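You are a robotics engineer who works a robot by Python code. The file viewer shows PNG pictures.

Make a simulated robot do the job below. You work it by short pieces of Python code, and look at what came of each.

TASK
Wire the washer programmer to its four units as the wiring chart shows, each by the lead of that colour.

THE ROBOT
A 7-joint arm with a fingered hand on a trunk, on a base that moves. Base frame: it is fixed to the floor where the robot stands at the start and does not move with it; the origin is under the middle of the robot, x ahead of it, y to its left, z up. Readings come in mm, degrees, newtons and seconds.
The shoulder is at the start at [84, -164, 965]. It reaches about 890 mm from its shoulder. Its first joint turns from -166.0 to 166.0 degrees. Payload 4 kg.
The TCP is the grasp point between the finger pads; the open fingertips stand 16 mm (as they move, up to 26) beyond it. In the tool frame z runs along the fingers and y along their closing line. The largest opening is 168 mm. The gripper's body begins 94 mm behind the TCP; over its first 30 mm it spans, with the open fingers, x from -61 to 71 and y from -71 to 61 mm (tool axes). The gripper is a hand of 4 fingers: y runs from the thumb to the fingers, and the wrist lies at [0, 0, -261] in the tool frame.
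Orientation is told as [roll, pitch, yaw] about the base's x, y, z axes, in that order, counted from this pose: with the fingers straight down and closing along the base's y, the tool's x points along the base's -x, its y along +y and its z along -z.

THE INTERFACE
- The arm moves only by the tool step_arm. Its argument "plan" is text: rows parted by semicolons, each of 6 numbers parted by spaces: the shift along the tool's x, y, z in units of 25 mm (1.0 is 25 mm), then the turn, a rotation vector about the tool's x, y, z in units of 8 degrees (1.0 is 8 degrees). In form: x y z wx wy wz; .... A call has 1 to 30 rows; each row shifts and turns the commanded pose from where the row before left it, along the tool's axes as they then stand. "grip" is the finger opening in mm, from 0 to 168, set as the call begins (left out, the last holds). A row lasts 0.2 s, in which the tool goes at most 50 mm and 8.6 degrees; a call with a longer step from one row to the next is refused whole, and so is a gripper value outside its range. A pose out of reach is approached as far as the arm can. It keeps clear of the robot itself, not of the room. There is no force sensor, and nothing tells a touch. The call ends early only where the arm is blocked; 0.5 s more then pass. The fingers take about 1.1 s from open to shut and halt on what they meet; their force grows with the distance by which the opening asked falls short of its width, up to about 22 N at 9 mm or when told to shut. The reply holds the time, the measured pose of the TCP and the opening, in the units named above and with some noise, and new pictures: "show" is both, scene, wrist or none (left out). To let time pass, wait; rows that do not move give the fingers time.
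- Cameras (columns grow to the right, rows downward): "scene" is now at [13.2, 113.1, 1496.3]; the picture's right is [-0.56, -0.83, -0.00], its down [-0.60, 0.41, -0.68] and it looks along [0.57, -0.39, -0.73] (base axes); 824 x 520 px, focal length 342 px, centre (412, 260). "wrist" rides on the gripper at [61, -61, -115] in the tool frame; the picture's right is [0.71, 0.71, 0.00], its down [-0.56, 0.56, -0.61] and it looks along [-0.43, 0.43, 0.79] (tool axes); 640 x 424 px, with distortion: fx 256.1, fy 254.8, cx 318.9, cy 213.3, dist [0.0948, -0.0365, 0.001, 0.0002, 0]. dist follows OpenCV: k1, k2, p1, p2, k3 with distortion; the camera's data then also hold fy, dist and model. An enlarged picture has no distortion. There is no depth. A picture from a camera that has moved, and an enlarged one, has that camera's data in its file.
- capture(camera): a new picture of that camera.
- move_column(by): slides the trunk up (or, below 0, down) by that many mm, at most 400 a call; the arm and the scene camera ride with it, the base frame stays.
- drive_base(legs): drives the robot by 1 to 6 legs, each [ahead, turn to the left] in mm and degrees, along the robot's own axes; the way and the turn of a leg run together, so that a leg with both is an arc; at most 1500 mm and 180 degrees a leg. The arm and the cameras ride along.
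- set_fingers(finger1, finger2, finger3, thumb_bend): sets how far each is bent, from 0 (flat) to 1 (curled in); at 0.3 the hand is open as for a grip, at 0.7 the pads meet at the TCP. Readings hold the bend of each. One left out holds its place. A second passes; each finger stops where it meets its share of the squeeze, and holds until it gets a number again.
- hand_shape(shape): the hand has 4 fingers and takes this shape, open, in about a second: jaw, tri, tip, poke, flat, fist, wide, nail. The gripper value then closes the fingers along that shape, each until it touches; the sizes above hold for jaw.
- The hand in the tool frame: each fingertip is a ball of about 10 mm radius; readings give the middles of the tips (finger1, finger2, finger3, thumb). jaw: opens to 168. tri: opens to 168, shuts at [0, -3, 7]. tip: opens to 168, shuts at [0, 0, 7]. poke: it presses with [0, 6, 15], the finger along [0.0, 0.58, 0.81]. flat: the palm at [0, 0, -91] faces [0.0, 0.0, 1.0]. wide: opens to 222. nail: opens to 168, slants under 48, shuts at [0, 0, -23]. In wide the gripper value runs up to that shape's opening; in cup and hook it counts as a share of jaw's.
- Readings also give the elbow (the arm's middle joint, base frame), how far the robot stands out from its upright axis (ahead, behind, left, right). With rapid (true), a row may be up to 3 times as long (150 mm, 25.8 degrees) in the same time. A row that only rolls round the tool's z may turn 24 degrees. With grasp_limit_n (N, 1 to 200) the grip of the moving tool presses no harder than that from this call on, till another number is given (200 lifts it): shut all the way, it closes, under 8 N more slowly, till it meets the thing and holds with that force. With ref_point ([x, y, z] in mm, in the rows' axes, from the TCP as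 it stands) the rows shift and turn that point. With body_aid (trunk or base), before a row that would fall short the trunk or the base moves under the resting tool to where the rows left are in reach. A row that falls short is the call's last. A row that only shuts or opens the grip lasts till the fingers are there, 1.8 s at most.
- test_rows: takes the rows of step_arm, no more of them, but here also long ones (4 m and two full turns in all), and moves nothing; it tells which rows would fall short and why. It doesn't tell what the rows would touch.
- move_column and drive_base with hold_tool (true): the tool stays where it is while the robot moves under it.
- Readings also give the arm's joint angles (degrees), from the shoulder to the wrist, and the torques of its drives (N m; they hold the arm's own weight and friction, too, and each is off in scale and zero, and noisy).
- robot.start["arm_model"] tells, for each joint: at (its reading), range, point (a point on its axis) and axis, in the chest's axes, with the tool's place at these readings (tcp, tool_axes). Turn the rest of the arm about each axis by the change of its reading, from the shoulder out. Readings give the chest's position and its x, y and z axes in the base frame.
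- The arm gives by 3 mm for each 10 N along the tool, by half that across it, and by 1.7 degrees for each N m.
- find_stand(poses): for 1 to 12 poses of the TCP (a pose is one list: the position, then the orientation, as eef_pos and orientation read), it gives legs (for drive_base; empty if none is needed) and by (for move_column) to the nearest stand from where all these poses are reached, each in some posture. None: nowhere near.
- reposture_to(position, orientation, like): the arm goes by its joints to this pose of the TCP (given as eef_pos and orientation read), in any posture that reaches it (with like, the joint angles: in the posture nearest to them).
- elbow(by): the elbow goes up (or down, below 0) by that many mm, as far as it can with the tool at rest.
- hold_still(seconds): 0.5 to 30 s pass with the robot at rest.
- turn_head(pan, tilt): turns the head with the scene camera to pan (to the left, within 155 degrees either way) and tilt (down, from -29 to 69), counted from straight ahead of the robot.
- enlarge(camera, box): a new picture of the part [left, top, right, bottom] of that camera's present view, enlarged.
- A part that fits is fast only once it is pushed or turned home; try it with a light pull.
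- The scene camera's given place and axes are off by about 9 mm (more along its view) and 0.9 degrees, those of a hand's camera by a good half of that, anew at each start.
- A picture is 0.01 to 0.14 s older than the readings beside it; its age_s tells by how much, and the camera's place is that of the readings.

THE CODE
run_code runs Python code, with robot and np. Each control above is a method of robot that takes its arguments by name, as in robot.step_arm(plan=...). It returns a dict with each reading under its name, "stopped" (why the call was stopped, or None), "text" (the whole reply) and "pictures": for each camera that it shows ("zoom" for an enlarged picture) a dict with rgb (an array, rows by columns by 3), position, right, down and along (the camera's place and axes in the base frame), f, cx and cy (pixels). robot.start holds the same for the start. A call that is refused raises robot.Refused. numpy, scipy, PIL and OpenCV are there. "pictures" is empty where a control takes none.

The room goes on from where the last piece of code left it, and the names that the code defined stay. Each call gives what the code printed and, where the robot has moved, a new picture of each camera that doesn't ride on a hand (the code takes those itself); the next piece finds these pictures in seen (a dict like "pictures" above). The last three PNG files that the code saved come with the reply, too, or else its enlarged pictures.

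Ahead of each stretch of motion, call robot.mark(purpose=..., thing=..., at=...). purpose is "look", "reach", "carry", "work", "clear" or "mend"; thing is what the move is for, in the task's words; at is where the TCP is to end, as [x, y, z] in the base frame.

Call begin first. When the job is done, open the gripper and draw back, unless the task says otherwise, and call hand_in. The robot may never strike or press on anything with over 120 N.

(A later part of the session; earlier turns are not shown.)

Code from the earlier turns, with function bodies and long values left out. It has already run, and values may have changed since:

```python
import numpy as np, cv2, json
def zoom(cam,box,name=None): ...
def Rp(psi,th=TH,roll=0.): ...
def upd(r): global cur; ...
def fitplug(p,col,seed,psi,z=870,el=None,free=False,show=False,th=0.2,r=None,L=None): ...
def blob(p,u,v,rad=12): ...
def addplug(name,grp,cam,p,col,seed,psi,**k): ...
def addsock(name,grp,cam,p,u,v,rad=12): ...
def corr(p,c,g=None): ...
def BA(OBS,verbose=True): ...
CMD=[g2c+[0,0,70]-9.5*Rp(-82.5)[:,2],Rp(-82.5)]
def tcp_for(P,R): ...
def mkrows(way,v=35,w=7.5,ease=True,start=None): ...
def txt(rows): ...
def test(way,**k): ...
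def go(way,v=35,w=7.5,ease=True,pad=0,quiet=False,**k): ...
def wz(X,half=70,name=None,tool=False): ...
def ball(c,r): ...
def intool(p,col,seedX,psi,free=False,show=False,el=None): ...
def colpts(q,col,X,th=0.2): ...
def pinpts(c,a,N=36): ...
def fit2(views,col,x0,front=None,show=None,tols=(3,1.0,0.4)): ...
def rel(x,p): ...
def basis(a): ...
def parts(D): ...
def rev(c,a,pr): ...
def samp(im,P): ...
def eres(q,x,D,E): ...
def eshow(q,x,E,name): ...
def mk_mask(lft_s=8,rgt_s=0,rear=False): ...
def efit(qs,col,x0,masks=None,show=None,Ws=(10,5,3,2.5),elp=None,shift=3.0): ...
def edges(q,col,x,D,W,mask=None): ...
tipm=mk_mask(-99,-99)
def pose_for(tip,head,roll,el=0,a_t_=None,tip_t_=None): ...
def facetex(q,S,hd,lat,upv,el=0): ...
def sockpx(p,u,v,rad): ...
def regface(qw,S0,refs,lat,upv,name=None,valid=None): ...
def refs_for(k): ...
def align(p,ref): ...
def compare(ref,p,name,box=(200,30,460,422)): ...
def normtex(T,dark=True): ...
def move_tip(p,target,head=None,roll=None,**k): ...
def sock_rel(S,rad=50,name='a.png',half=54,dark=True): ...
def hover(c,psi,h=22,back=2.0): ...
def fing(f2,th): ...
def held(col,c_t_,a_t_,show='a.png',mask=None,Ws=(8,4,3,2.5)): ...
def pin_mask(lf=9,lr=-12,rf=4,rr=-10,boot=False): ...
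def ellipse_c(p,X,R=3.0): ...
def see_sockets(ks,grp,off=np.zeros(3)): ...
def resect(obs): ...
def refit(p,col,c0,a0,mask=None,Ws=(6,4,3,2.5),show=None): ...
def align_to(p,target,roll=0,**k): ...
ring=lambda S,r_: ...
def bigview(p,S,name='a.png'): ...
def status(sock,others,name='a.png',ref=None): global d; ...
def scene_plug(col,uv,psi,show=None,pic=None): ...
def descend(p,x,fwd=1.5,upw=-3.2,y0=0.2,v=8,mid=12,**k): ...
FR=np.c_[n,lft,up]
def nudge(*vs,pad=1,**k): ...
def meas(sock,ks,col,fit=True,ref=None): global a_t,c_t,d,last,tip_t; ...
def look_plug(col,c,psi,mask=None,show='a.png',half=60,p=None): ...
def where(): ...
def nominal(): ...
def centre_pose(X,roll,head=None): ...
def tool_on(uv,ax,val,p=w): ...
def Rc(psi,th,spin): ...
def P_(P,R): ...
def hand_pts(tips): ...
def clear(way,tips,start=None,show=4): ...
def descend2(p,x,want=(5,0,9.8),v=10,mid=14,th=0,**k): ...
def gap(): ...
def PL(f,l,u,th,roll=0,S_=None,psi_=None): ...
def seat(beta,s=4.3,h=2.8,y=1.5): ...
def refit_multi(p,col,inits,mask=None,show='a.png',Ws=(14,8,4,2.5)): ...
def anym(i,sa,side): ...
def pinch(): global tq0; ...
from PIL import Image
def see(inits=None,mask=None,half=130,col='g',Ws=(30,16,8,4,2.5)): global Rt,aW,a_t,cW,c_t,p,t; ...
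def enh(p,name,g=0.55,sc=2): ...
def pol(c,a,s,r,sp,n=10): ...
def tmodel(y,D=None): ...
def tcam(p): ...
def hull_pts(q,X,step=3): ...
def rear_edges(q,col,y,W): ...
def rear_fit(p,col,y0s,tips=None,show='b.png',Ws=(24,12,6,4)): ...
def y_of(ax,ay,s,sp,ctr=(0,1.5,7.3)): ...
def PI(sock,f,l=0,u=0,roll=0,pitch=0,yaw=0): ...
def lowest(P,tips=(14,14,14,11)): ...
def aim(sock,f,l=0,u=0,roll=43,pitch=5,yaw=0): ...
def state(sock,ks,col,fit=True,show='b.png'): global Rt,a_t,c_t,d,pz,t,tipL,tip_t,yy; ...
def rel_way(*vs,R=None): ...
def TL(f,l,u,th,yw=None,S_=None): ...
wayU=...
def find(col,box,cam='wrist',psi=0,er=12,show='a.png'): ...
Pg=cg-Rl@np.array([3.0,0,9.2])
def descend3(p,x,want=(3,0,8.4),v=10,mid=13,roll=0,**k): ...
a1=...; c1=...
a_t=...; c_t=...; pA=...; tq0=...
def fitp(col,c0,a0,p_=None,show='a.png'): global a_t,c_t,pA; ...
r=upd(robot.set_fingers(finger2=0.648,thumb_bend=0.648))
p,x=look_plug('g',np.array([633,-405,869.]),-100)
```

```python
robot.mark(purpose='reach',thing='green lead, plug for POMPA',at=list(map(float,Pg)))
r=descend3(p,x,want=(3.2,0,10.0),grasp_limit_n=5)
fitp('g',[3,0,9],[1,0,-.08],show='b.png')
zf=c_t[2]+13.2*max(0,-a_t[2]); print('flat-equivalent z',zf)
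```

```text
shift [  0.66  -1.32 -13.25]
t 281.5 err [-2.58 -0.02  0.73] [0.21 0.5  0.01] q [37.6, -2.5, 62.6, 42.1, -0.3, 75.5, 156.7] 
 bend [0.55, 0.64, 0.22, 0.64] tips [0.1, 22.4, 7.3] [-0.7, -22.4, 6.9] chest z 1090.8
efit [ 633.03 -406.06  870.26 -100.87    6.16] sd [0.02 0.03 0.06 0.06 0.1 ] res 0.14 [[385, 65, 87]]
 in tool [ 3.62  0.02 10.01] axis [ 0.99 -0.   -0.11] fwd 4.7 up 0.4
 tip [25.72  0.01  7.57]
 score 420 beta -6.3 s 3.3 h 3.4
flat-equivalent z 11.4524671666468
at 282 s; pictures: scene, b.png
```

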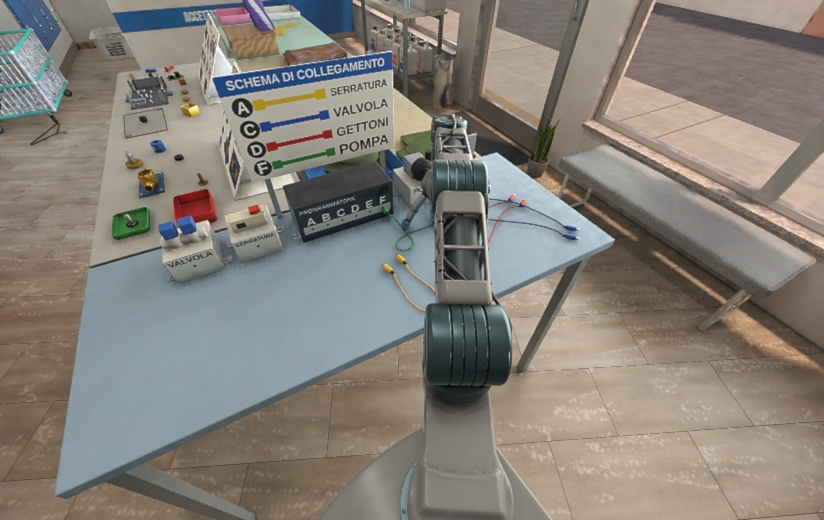

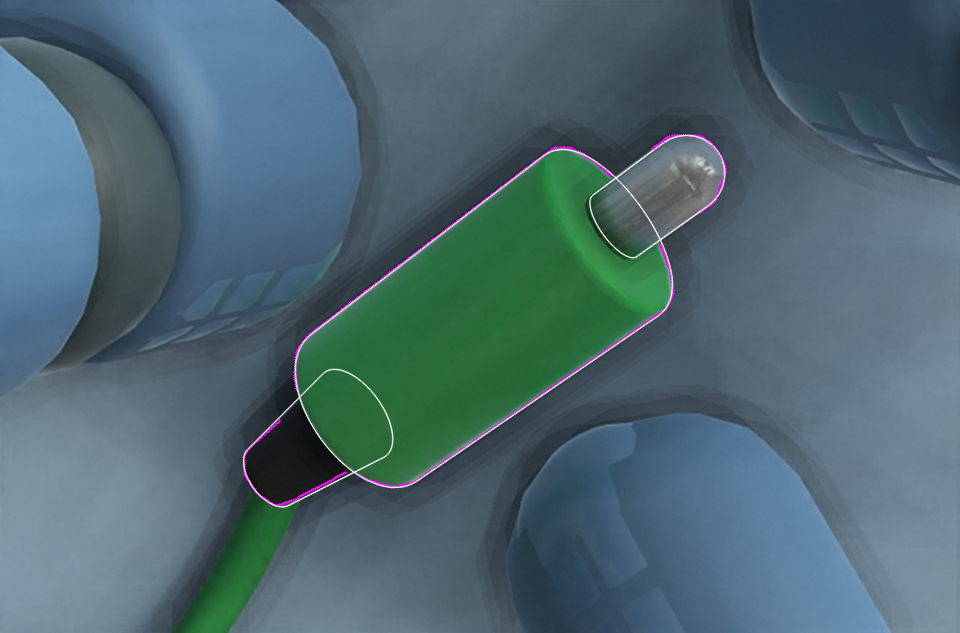

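```python
nudge((0,0,-1.5),pad=1)
fitp('g',c_t-[0,0,1.5],a_t,show='b.png'); zf=c_t[2]+13.2*max(0,-a_t[2]); print('flat-equivalent z',zf)
def pinch():
    global tq0
    tq0=np.array(cur['joint torques']); fing(0.74,0.74)
    for i in range(3):
        if gap()<29.5: break
        g0=gap(); r=upd(robot.hold_still(seconds=0.5)); print(r['clock'],r['fingertips'][1],r['fingertips'][3],'%.1f'%gap())
        if abs(gap()-g0)<.05: break
if 9.3<zf<10.8:
    pinch(); fitp('g',c_t,a_t)
```

```text
t 282.1 None err [-2.43 -0.66  1.83] tips [0.1, 22.4, 7.3] [-0.7, -22.4, 6.9] dq [-0.22 -0.18 -0.1  -0.68  0.02 -0.09  0.01]
efit [ 632.3  -404.78  871.09 -100.88    6.33] sd [0.02 0.03 0.06 0.06 0.1 ] res 0.15 [[387, 65, 85]]
 in tool [ 3.07 -0.29  8.88] axis [ 0.99 -0.   -0.11] fwd 3.5 up 0.8
 tip [25.16 -0.31  6.34]
 score 425 beta -6.5 s 2.8 h 2.2
flat-equivalent z 10.384781699645194
bend [0.55, 0.67, 0.22, 0.67] [-0.2 17.1  5.7] [  1.1 -16.5   7.8] dist 33.7 dq [ 0.01 -0.1  -0.13  0.57  0.1   0.09 -0.02] None
284.0 [-0.1, 14.4, 6.3] [0.4, -12.8, 7.1] 27.2
efit [ 632.45 -404.75  870.84 -100.53    4.78] sd [0.04 0.04 0.09 0.07 0.13] res 0.26 [[253, 64, 60]]
 in tool [ 2.8  -0.44  9.39] axis [ 1.   -0.01 -0.09] fwd 3.7 up 0.3
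 tip [24.95 -0.59  7.46]
 score 266 beta -5.0 s 2.6 h 2.6
at 284 s; pictures: scene, b.png, a.png
```

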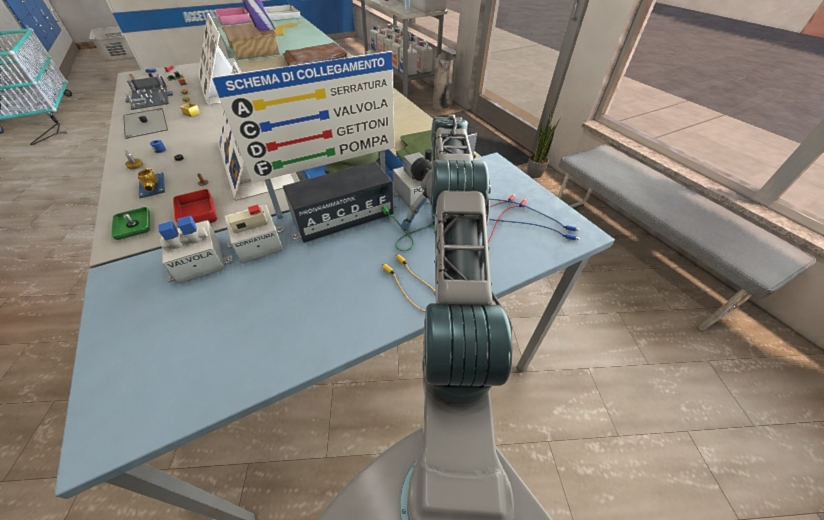

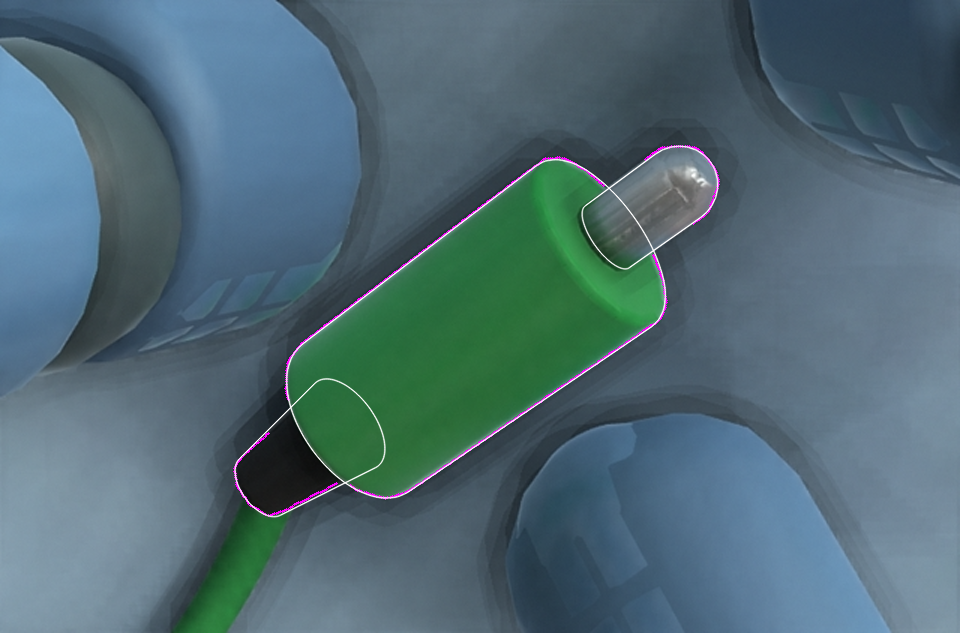

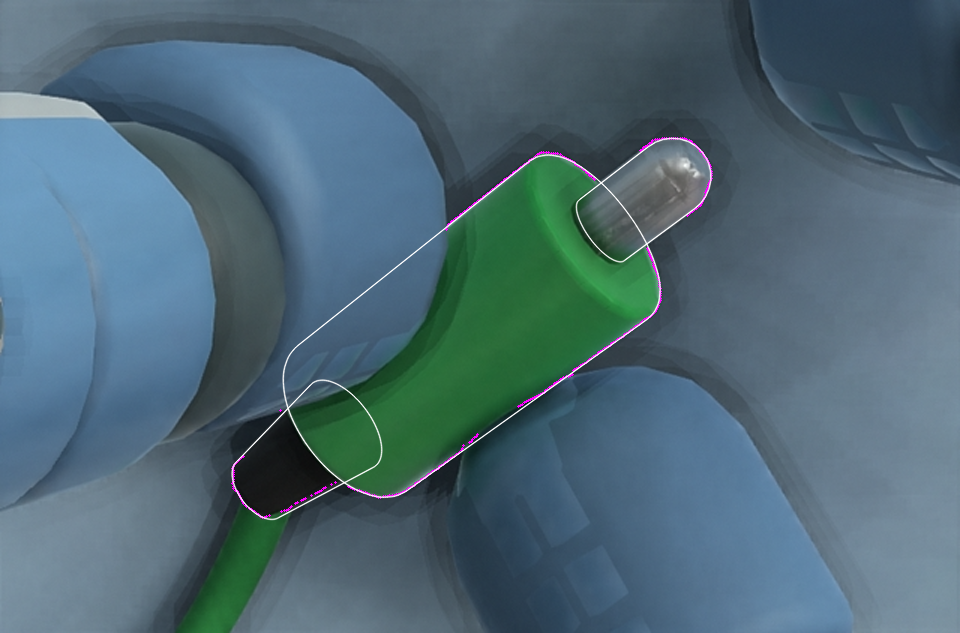

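```python
robot.mark(purpose='carry',thing='green lead, plug for POMPA',at=list(map(float,wayU[-1][0])))
nudge((0,0,0),(0,0,0),(0,0,3),(0,0,7),(-1,2,10),pad=0); print(gap())
fitp('g',c_t+[0,0,1],a_t)
```

```text
t 285.5 None err [-3.89 -1.09  1.33] tips [0.5, 15.7, 7.2] [-0.2, -12.2, 8.2] dq [-0.18 -0.32  0.04 -0.23  0.11  0.2   0.02]
27.926689742968104
efit [ 630.44 -403.17  889.71 -100.93    6.34] sd [0.04 0.05 0.1  0.08 0.13] res 0.34 [[235, 64, 84]]
 in tool [ 2.7   0.63 10.94] axis [ 0.99 -0.   -0.11] fwd 4.7 up -0.9
 tip [24.79  0.63  8.44]
 score 254 beta -6.4 s 2.2 h 4.2
at 285 s; pictures: scene, a.png
```

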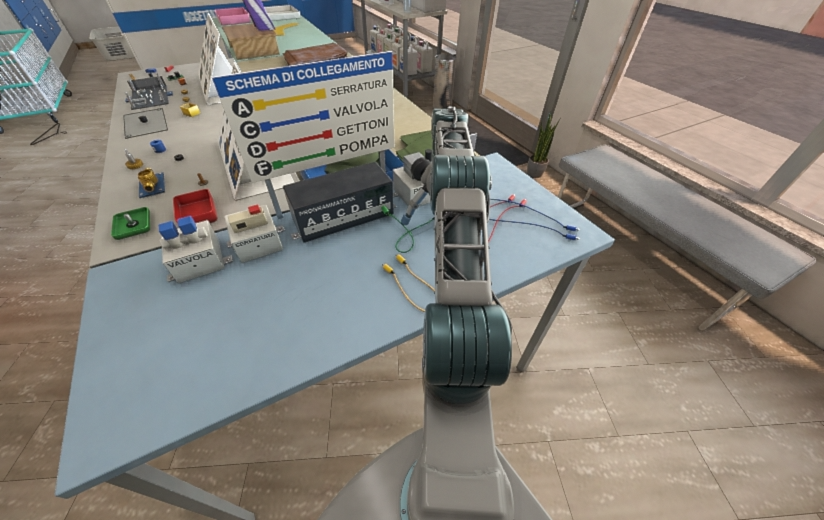

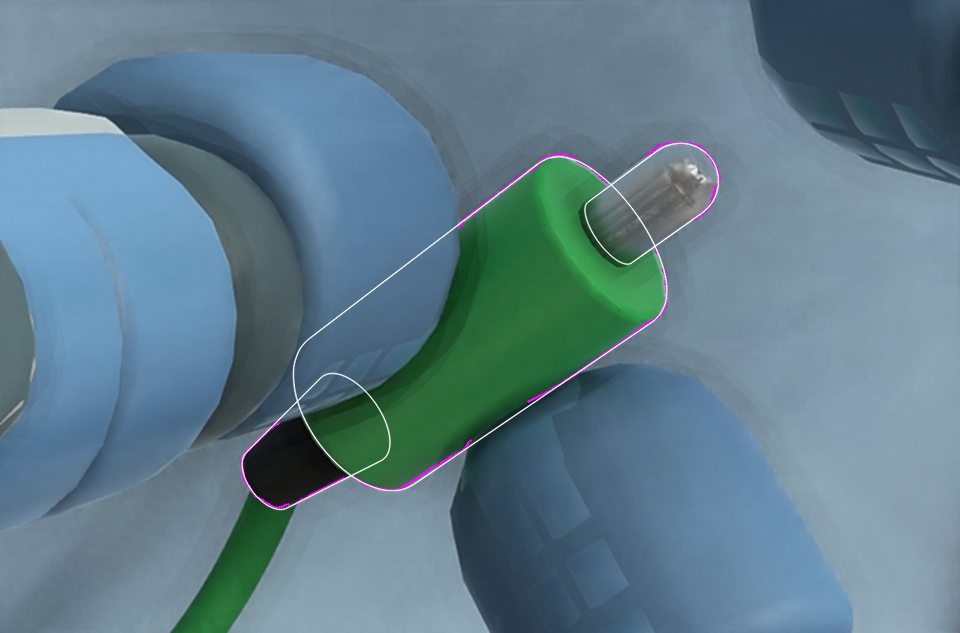

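```python
pPrev=pA
r=go([TL(-106,-112,15,4,-72),TL(-100,-90,45,9,-45)],v=20,w=8,pad=0); print(gap())
fitp('g',c_t,a_t,show='b.png')
im=np.dstack([pPrev['rgb'].mean(2),pA['rgb'].mean(2),pA['rgb'].mean(2)]).astype(np.uint8); Image.fromarray(im).resize((1280,844),Image.BICUBIC).save('a.png')
```

```text
t 287.6 err [-2.29  0.58  1.59] [ 0.17  0.27 -0.06] q [44.8, -19.1, 38.8, 70.7, 8.3, 62.4, 107.8] 
 bend [0.55, 0.68, 0.22, 0.7] tips [-1.1, 13.2, 6.1] [-0.4, -11.1, 7.0] chest z 1093.1
24.326734265001537
Traceback (most recent call last):
  File "code204", line 3, in <module>
    fitp('g',c_t,a_t,show='b.png')
    ~~~~^^^^^^^^^^^^^^^^^^^^^^^^^^
  File "code198", line 4, in fitp
    c_t,a_t=refit_multi(pA,col,[(np.array(c0)+[0,j,0],np.array(a0,float)) for j in (0,-2,2,-4,4)],mask=tipm,show=show)
            ~~~~~~~~~~~^^^^^^^^^^^^^^^^^^^^^^^^^^^^^^^^^^^^^^^^^^^^^^^^^^^^^^^^^^^^^^^^^^^^^^^^^^^^^^^^^^^^^^^^^^^^^^^
  File "code137", line 16, in refit_multi
    c,a=refit(p,col,best[1],best[2],mask=mask,Ws=(3,2.5),show=show); b=np.arctan2(a[2],a[0]); dd=c-[0,0,7]
                    ~~~~^^^
TypeError: 'NoneType' object is not subscriptable
at 288 s; pictures: scene, 999_zoom.png
```

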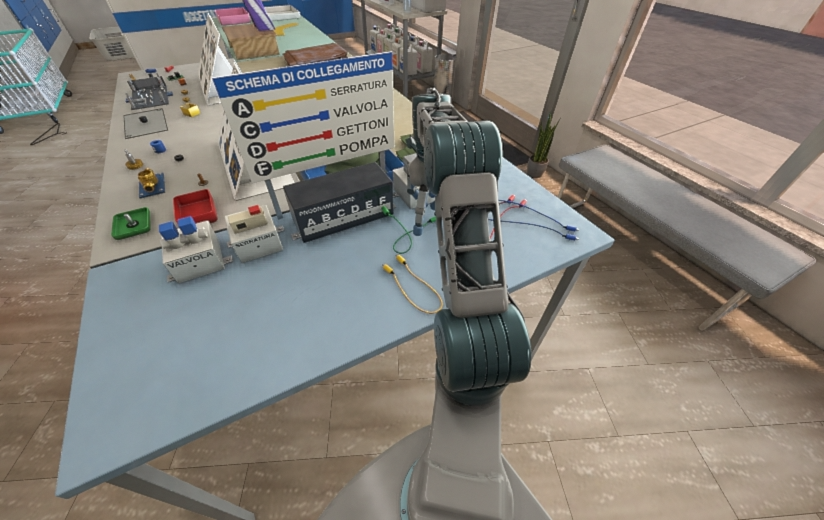

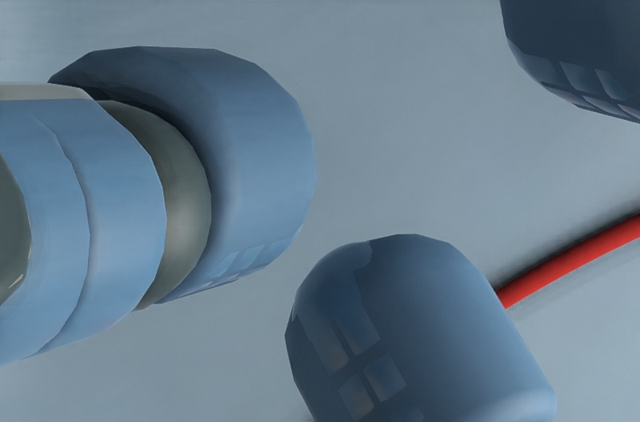

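```python
w=robot.capture(camera='wrist')['pictures']['wrist']; Image.fromarray(w['rgb']).resize((1280,848),Image.LANCZOS).save('c.png')
z=zoom('scene',[375,195,455,265],'b.png')
```

```text
at 288 s; pictures: c.png, b.png
```

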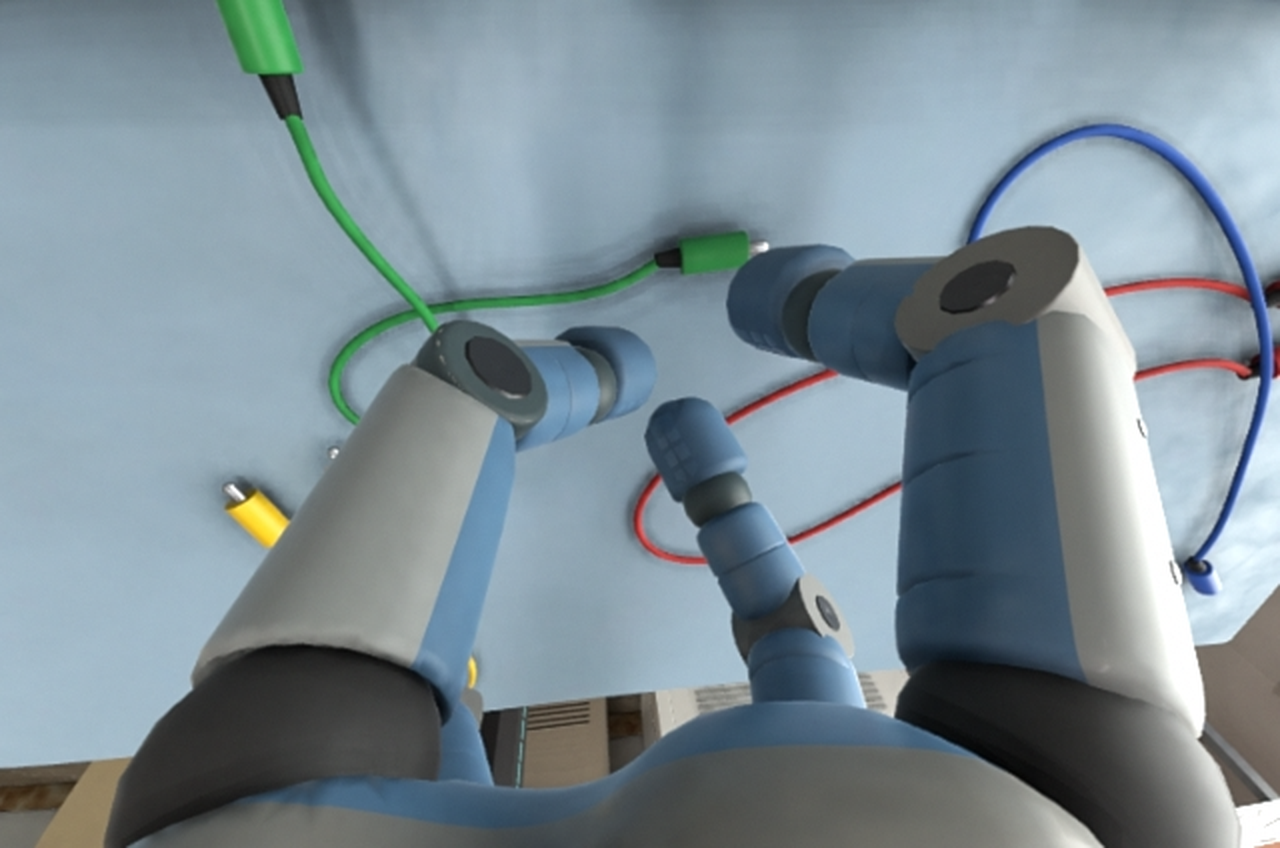

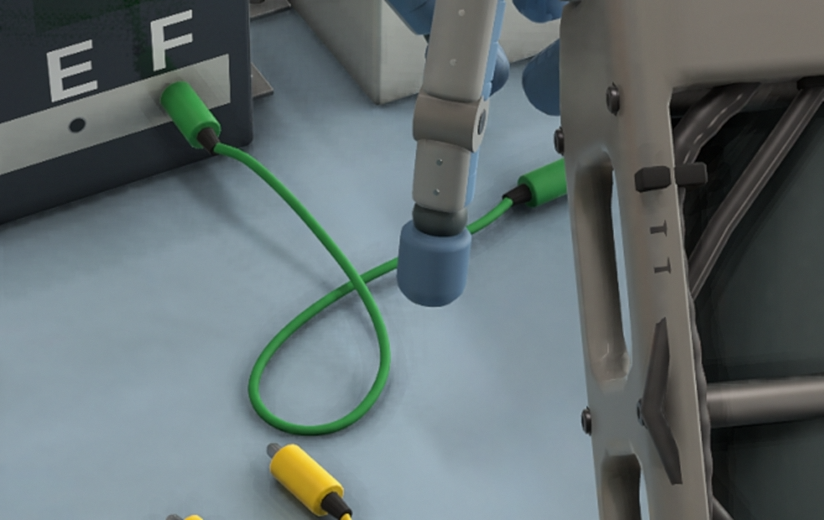

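```python
cg,psi=find('g',[315,100,395,153],psi=-92)
Rl=Rp(psi,0); Pg=cg-Rl@np.array([3.8,0,12])
robot.mark(purpose='mend',thing='green lead, plug for POMPA',at=list(map(float,Pg)))
upd(robot.step_arm(plan='0 0 0 0 0 0',grasp_limit_n=200))
r=upd(robot.set_fingers(finger1=0.613,finger2=0.648,thumb_bend=0.648)); print(r['fingertips'])
way=[(Pg+[0,0,24],Rl)]
clear(way,[28,22,105,22],show=5); test(way,v=25,w=8.3)
r=go(way,v=25,w=8.3,pad=0); print(r['fingertips'])
p,x=look_plug('g',cg,psi,show='b.png')
```

```text
efit [ 647.15 -396.66  868.98  -90.59   -0.  ] sd [0.02 0.02 0.08 0.03 0.02] res 0.25 [[404, 32, 67]]
on table [ 646.81 -396.95  867.7 ] heading -90.6 rel F [ -80.5 -127.   -33.2]
[[28.8, -0.4, 7.0], [0.4, 20.8, 7.1], [-104.3, -0.2, 0.7], [0.5, -22.6, 7.6]]
clear: [(11.3, 'pump', 'cam', 1.0), (13.2, 'P', 'th', 1.0), (15.7, 'inlet', 'th', 1.0), (25.9, 'table', 'f1tip', 1.0), (37.2, 'P', 'thtip', 1.0)]
6 rows: every row is in reach
fingertips at the last pose, as now bent (base frame): [[644.0, -422.0, 898.0], [624.0, -393.0, 898.0], [646.0, -289.0, 904.0], [667.0, -394.0, 898.0]]
t 290.6 err [-2.55 -0.55  2.4 ] [ 0.2   0.2  -0.01] q [36.7, -3.0, 64.1, 34.6, 0.0, 81.6, 147.4] 
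 bend [0.61, 0.64, 0.22, 0.64] tips [-0.4, 22.4, 7.2] [0.5, -22.6, 7.6] chest z 1093.1
[[28.8, -0.4, 7.0], [-0.4, 22.4, 7.2], [-104.3, -0.2, 0.7], [0.5, -22.6, 7.6]]
efit [ 645.54 -397.09  870.09  -90.71   -0.01] sd [0.03 0.03 0.08 0.05 0.03] res 0.07 [[271, 39, 6]]
 in tool [ 3.73 -3.18 37.15] axis [ 1.  0. -0.] fwd 24.0 up -18.7
at 291 s; pictures: scene, a.png, b.png
```

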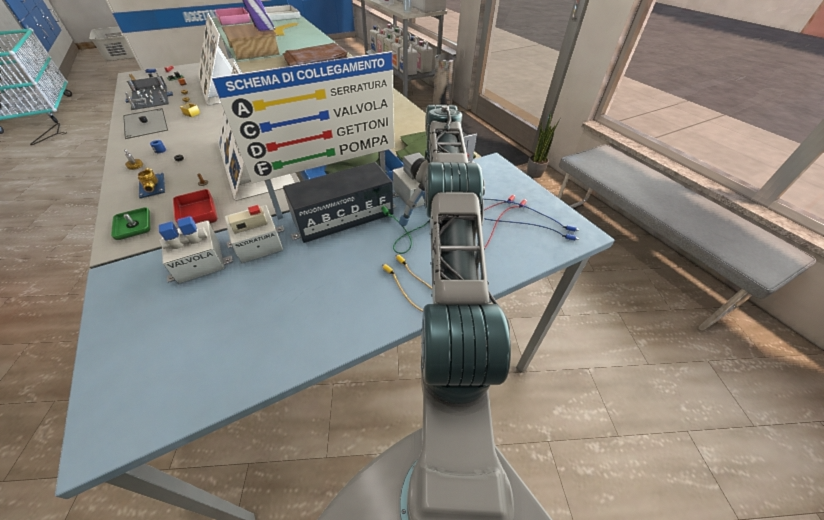

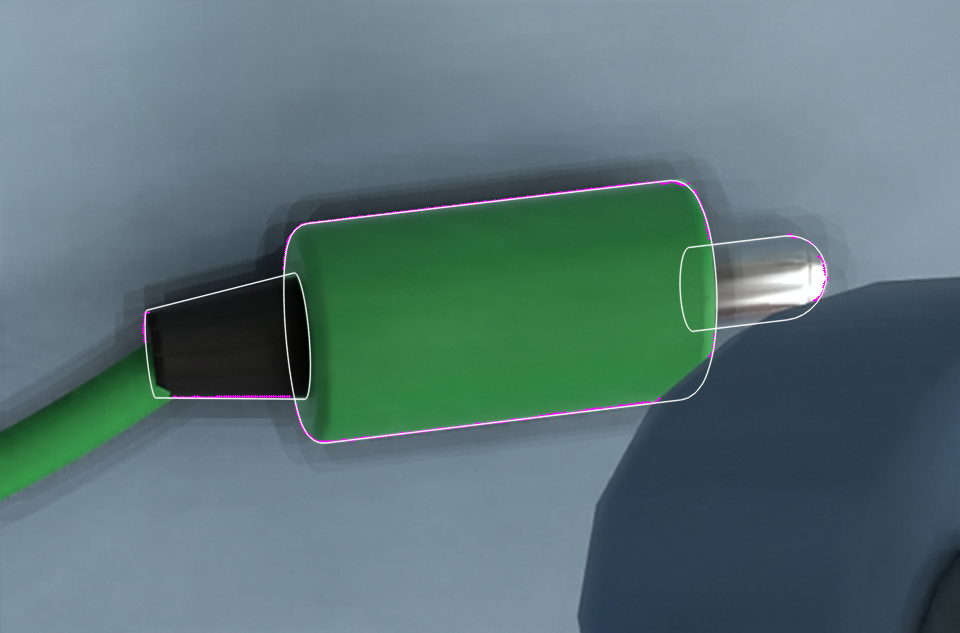

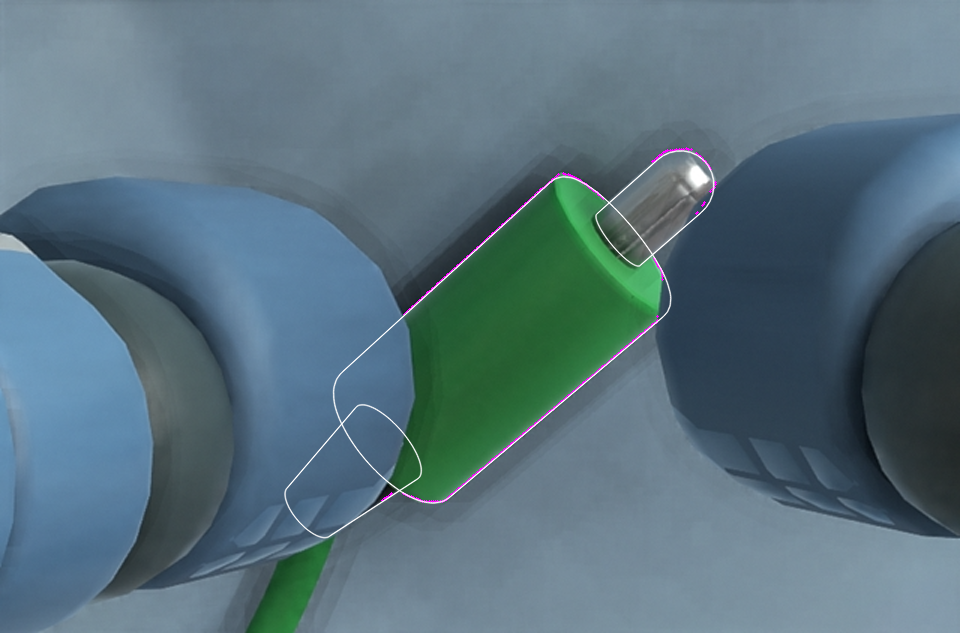

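```python
Rl=Rp(x[3],0); clear([(x[:3]-Rl@np.array([0.3,0,12]),Rl)],[28,22,105,22],show=5)
robot.mark(purpose='reach',thing='green lead, plug for POMPA',at=list(map(float,Pg)))
r=descend3(p,x,want=(4.6,-0.4,18.3),v=8,mid=8,grasp_limit_n=5)
pA=wz([8,0,14],60,tool=True); c_t,a_t=refit_multi(pA,'g',[(np.array([4.6+i,j,18]),np.array([1.,0,0])) for i in (-2,0,2) for j in (-2,0,2)],mask=tipm)
```

```text
clear: [(4.3, 'table', 'f1tip', 1.0), (9.0, 'inlet', 'cam', 1.0), (9.3, 'pump', 'cam', 0.5), (12.5, 'P', 'th', 0.25), (19.5, 'table', 'f2', 1.0)]
shift [  2.63   0.89 -18.87]
t 291.8 err [-1.99  0.06  2.17] [0.08 0.05 0.19] q [36.6, -3.0, 64.8, 37.1, -0.3, 78.0, 147.7] 
 bend [0.61, 0.64, 0.22, 0.64] tips [-0.4, 22.4, 7.2] [0.5, -22.6, 7.6] chest z 1093.1
efit [ 647.04 -397.9   871.07  -90.1     1.52] sd [0.03 0.04 0.07 0.1  0.19] res 0.16 [[348, 0, 94]]
 in tool [ 4.68 -0.43 16.78] axis [ 1.   -0.01 -0.02] fwd 10.2 up -3.6
 tip [26.91 -0.59 16.23]
 score 344 beta -1.4 s 4.4 h 9.9
at 292 s; pictures: scene, a.png
```

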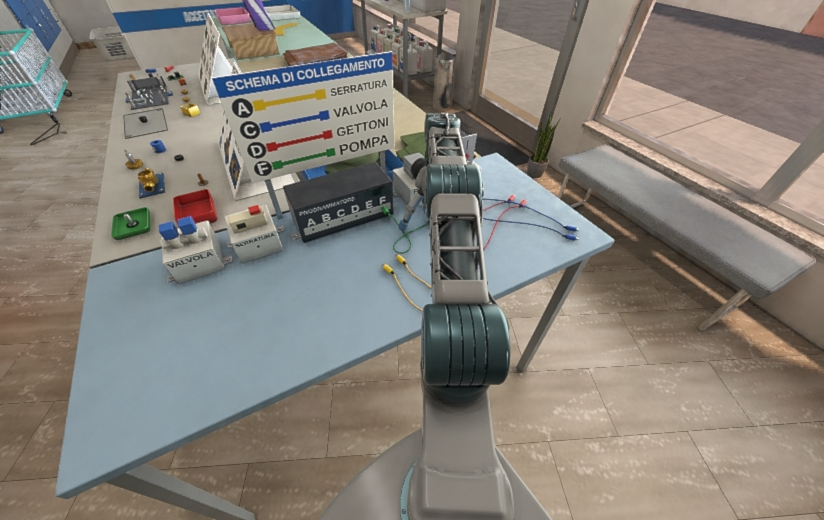

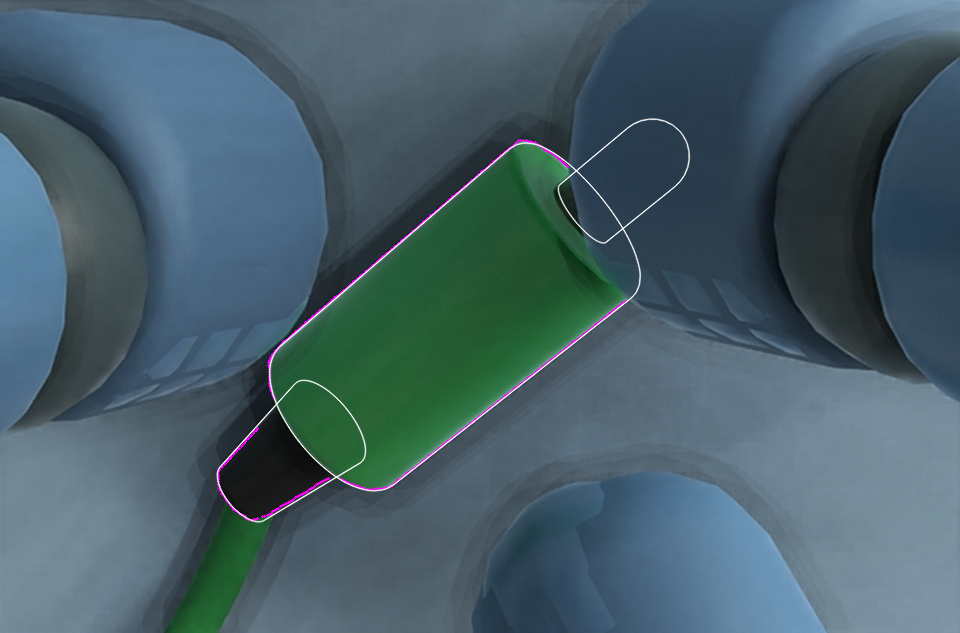

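```python
def tnudge(*vs,pad=1,**k):
    return nudge(*[FR.T@CMD[1]@np.array(v,float) for v in vs],pad=pad,**k)
r=tnudge((0.6,0,1.6),(1.2,0,1.6),(1.5,0,1.5),pad=1); print(r['fingertips'])
def tipped(phi,x0,z0):
    f=np.radians(phi); a=np.array([np.cos(f),0,np.sin(f)]); piv=np.array([x0+13.2,0,z0+6.93]); return piv-13.2*a+6.93*np.array([a[2],0,-a[0]]),a
pA=wz([6,0,10],60,tool=True); c_t,a_t=refit_multi(pA,'g',[tipped(ph,x0,12.1) for ph in (0,8,16,24,31) for x0 in (1.4,-1)],mask=tipm)
```

```text
t 292.7 None err [-3.45 -0.37  0.36] tips [-0.4, 22.4, 7.2] [0.5, -22.6, 7.6] dq [ 0.07 -0.42 -0.58  0.34 -0.03  0.04  0.06]
[[28.8, -0.4, 7.0], [-0.4, 22.4, 7.2], [-104.3, -0.2, 0.7], [0.5, -22.6, 7.6]]
efit [ 648.15 -397.42  869.54  -90.23    1.36] sd [0.03 0.04 0.07 0.08 0.15] res 0.19 [[381, 0, 84]]
 in tool [ 1.32 -0.6  11.85] axis [ 1.   -0.   -0.02] fwd 4.4 up -2.5
 tip [23.54 -0.7  11.3 ]
 score 365 beta -1.4 s 1.2 h 4.9
at 293 s; pictures: scene, a.png
```

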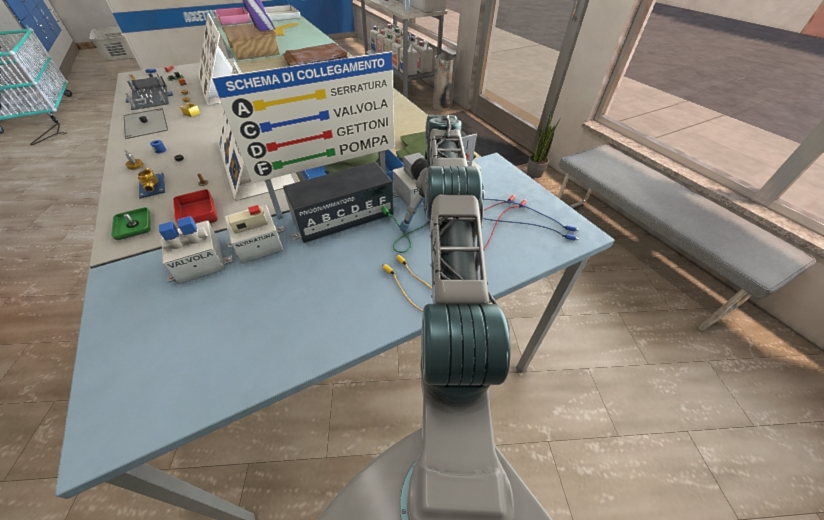

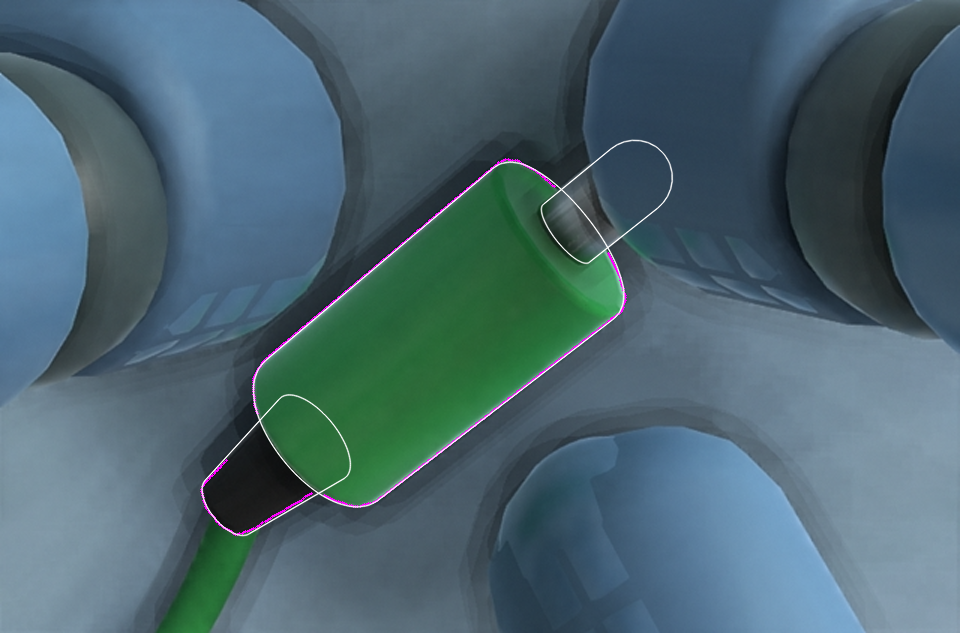

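```python
r=tnudge((-1.9,-0.3,2.0),pad=1,grasp_limit_n=3)
fitp('g',[3,-0.3,9.8],[1,0,-.02],show='b.png'); print(cur['fingertips'])
if 9.2<c_t[2]<10.5:
    tq0=np.array(cur['joint torques']); fing(0.72,0.72)
    for i in range(4):
        g0=gap()
        if g0<29.3: break
        r=upd(robot.hold_still(seconds=0.5)); print(r['clock'],r['fingertips'][1],r['fingertips'][3],'%.1f'%gap())
        if abs(gap()-g0)<.05: break
    fitp('g',c_t,a_t)
```

```text
t 293.3 None err [-2.68 -0.29  2.06] tips [-0.4, 22.4, 7.2] [0.5, -22.6, 7.6] dq [-0.36 -0.55  0.08  0.42 -0.02  0.19  0.01]
efit [ 648.29 -396.49  870.08  -91.07    1.34] sd [0.03 0.03 0.06 0.08 0.15] res 0.19 [[385, 0, 88]]
 in tool [ 0.81 -0.38 10.29] axis [ 1.    0.01 -0.02] fwd 2.9 up -1.8
 tip [23.04 -0.2   9.79]
 score 369 beta -1.3 s 0.7 h 3.3
[[28.8, -0.4, 7.0], [-0.4, 22.4, 7.2], [-104.3, -0.2, 0.7], [0.5, -22.6, 7.6]]
bend [0.61, 0.66, 0.22, 0.66] [ 0.1 17.9  7. ] [  0.1 -19.5   6.9] dist 37.4 dq [ 0.    0.25 -0.09  0.28  0.04 -0.05 -0.03] None
295.1 [-0.7, 17.8, 7.2] [0.3, -18.0, 7.3] 35.8
295.6 [-0.2, 16.2, 6.3] [-0.3, -16.2, 6.6] 32.4
296.1 [-0.2, 15.3, 7.3] [0.7, -14.6, 7.1] 29.9
296.6 [-0.2, 15.3, 7.3] [0.5, -14.0, 6.8] 29.3
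efit [ 648.47 -395.27  869.72  -91.13    0.92] sd [0.05 0.04 0.1  0.09 0.19] res 0.23 [[242, 2, 58]]
 in tool [-0.15 -0.59 10.61] axis [ 1.    0.01 -0.02] fwd 2.4 up -2.7
 tip [22.08 -0.38 10.25]
 score 214 beta -0.9 s -0.2 h 3.6
at 297 s; pictures: scene, b.png, a.png
```

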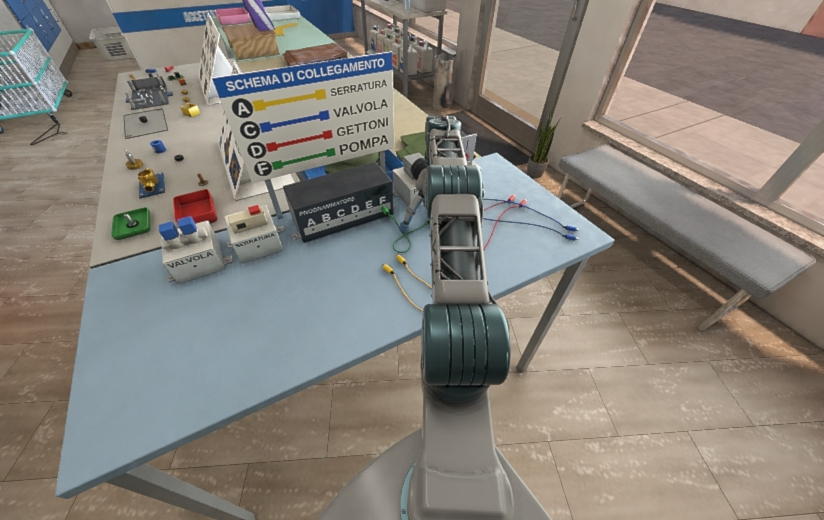

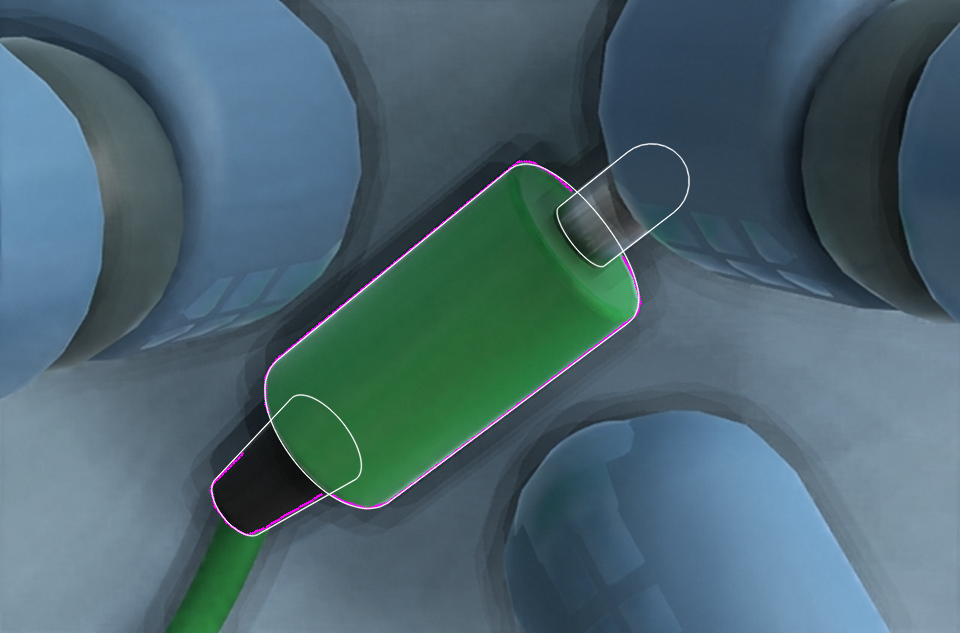

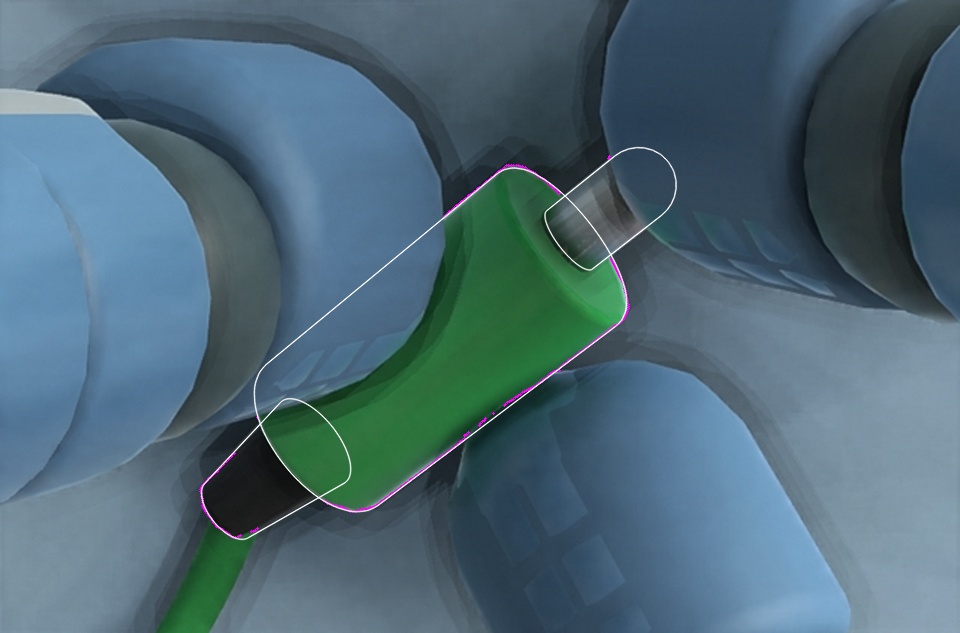

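```python
def diffimg(p0,p1,name='a.png'):
    im=np.dstack([p0['rgb'].mean(2),p1['rgb'].mean(2),p1['rgb'].mean(2)]).astype(np.uint8); Image.fromarray(im).resize((1280,844),Image.BICUBIC).save(name)
r=tnudge((0,0,1.3),(0,0,1.2),pad=1); fitp('g',c_t-[0,0,1],a_t); pS=pA
r=tnudge((0,0,-4),(0,0,-8),pad=0); fitp('g',c_t+[0,0,.5],a_t); p_0=pA
r=upd(robot.hold_still(seconds=1.0)); print(r['fingertips']); fitp('g',c_t,a_t,show='b.png'); diffimg(p_0,pA); diffimg(pS,p_0,'c.png')
```

```text
t 297.4 None err [-2.16 -1.65  3.56] tips [0.0, 15.7, 6.9] [0.5, -11.8, 7.0] dq [0.26 0.52 1.91 0.84 0.02 0.14 0.01]
efit [ 647.63 -393.81  870.62  -91.01    0.88] sd [0.05 0.04 0.1  0.09 0.2 ] res 0.24 [[220, 0, 64]]
 in tool [-0.15 -0.06 10.18] axis [ 1.    0.01 -0.01] fwd 2.1 up -2.4
 tip [22.08  0.14  9.88]
 score 193 beta -0.8 s -0.2 h 3.2
t 298.1 None err [-2.4   0.32  1.36] tips [-0.5, 15.6, 7.7] [0.5, -11.8, 7.0] dq [-0.13 -0.04 -0.64 -0.68  0.13 -0.06 -0.03]
efit [ 647.22 -394.02  879.19  -91.41    2.3 ] sd [0.05 0.04 0.1  0.09 0.17] res 0.36 [[245, 1, 84]]
 in tool [-0.12  1.01 11.28] axis [ 1.    0.02 -0.04] fwd 2.9 up -3.1
 tip [22.09  1.39 10.41]
 score 215 beta -2.3 s -0.3 h 4.3
[[29.4, 0.2, 6.0], [-0.5, 15.6, 7.7], [-104.3, -0.2, 0.7], [0.5, -11.8, 7.0]]
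efit [ 647.11 -394.53  878.39  -91.84    2.35] sd [0.05 0.04 0.1  0.09 0.18] res 0.33 [[245, 1, 84]]
 in tool [-0.15  1.05 11.35] axis [ 1.    0.02 -0.04] fwd 3.0 up -3.2
 tip [22.06  1.43 10.49]
 score 217 beta -2.2 s -0.3 h 4.3
at 299 s; pictures: scene, b.png, a.png, c.png
```

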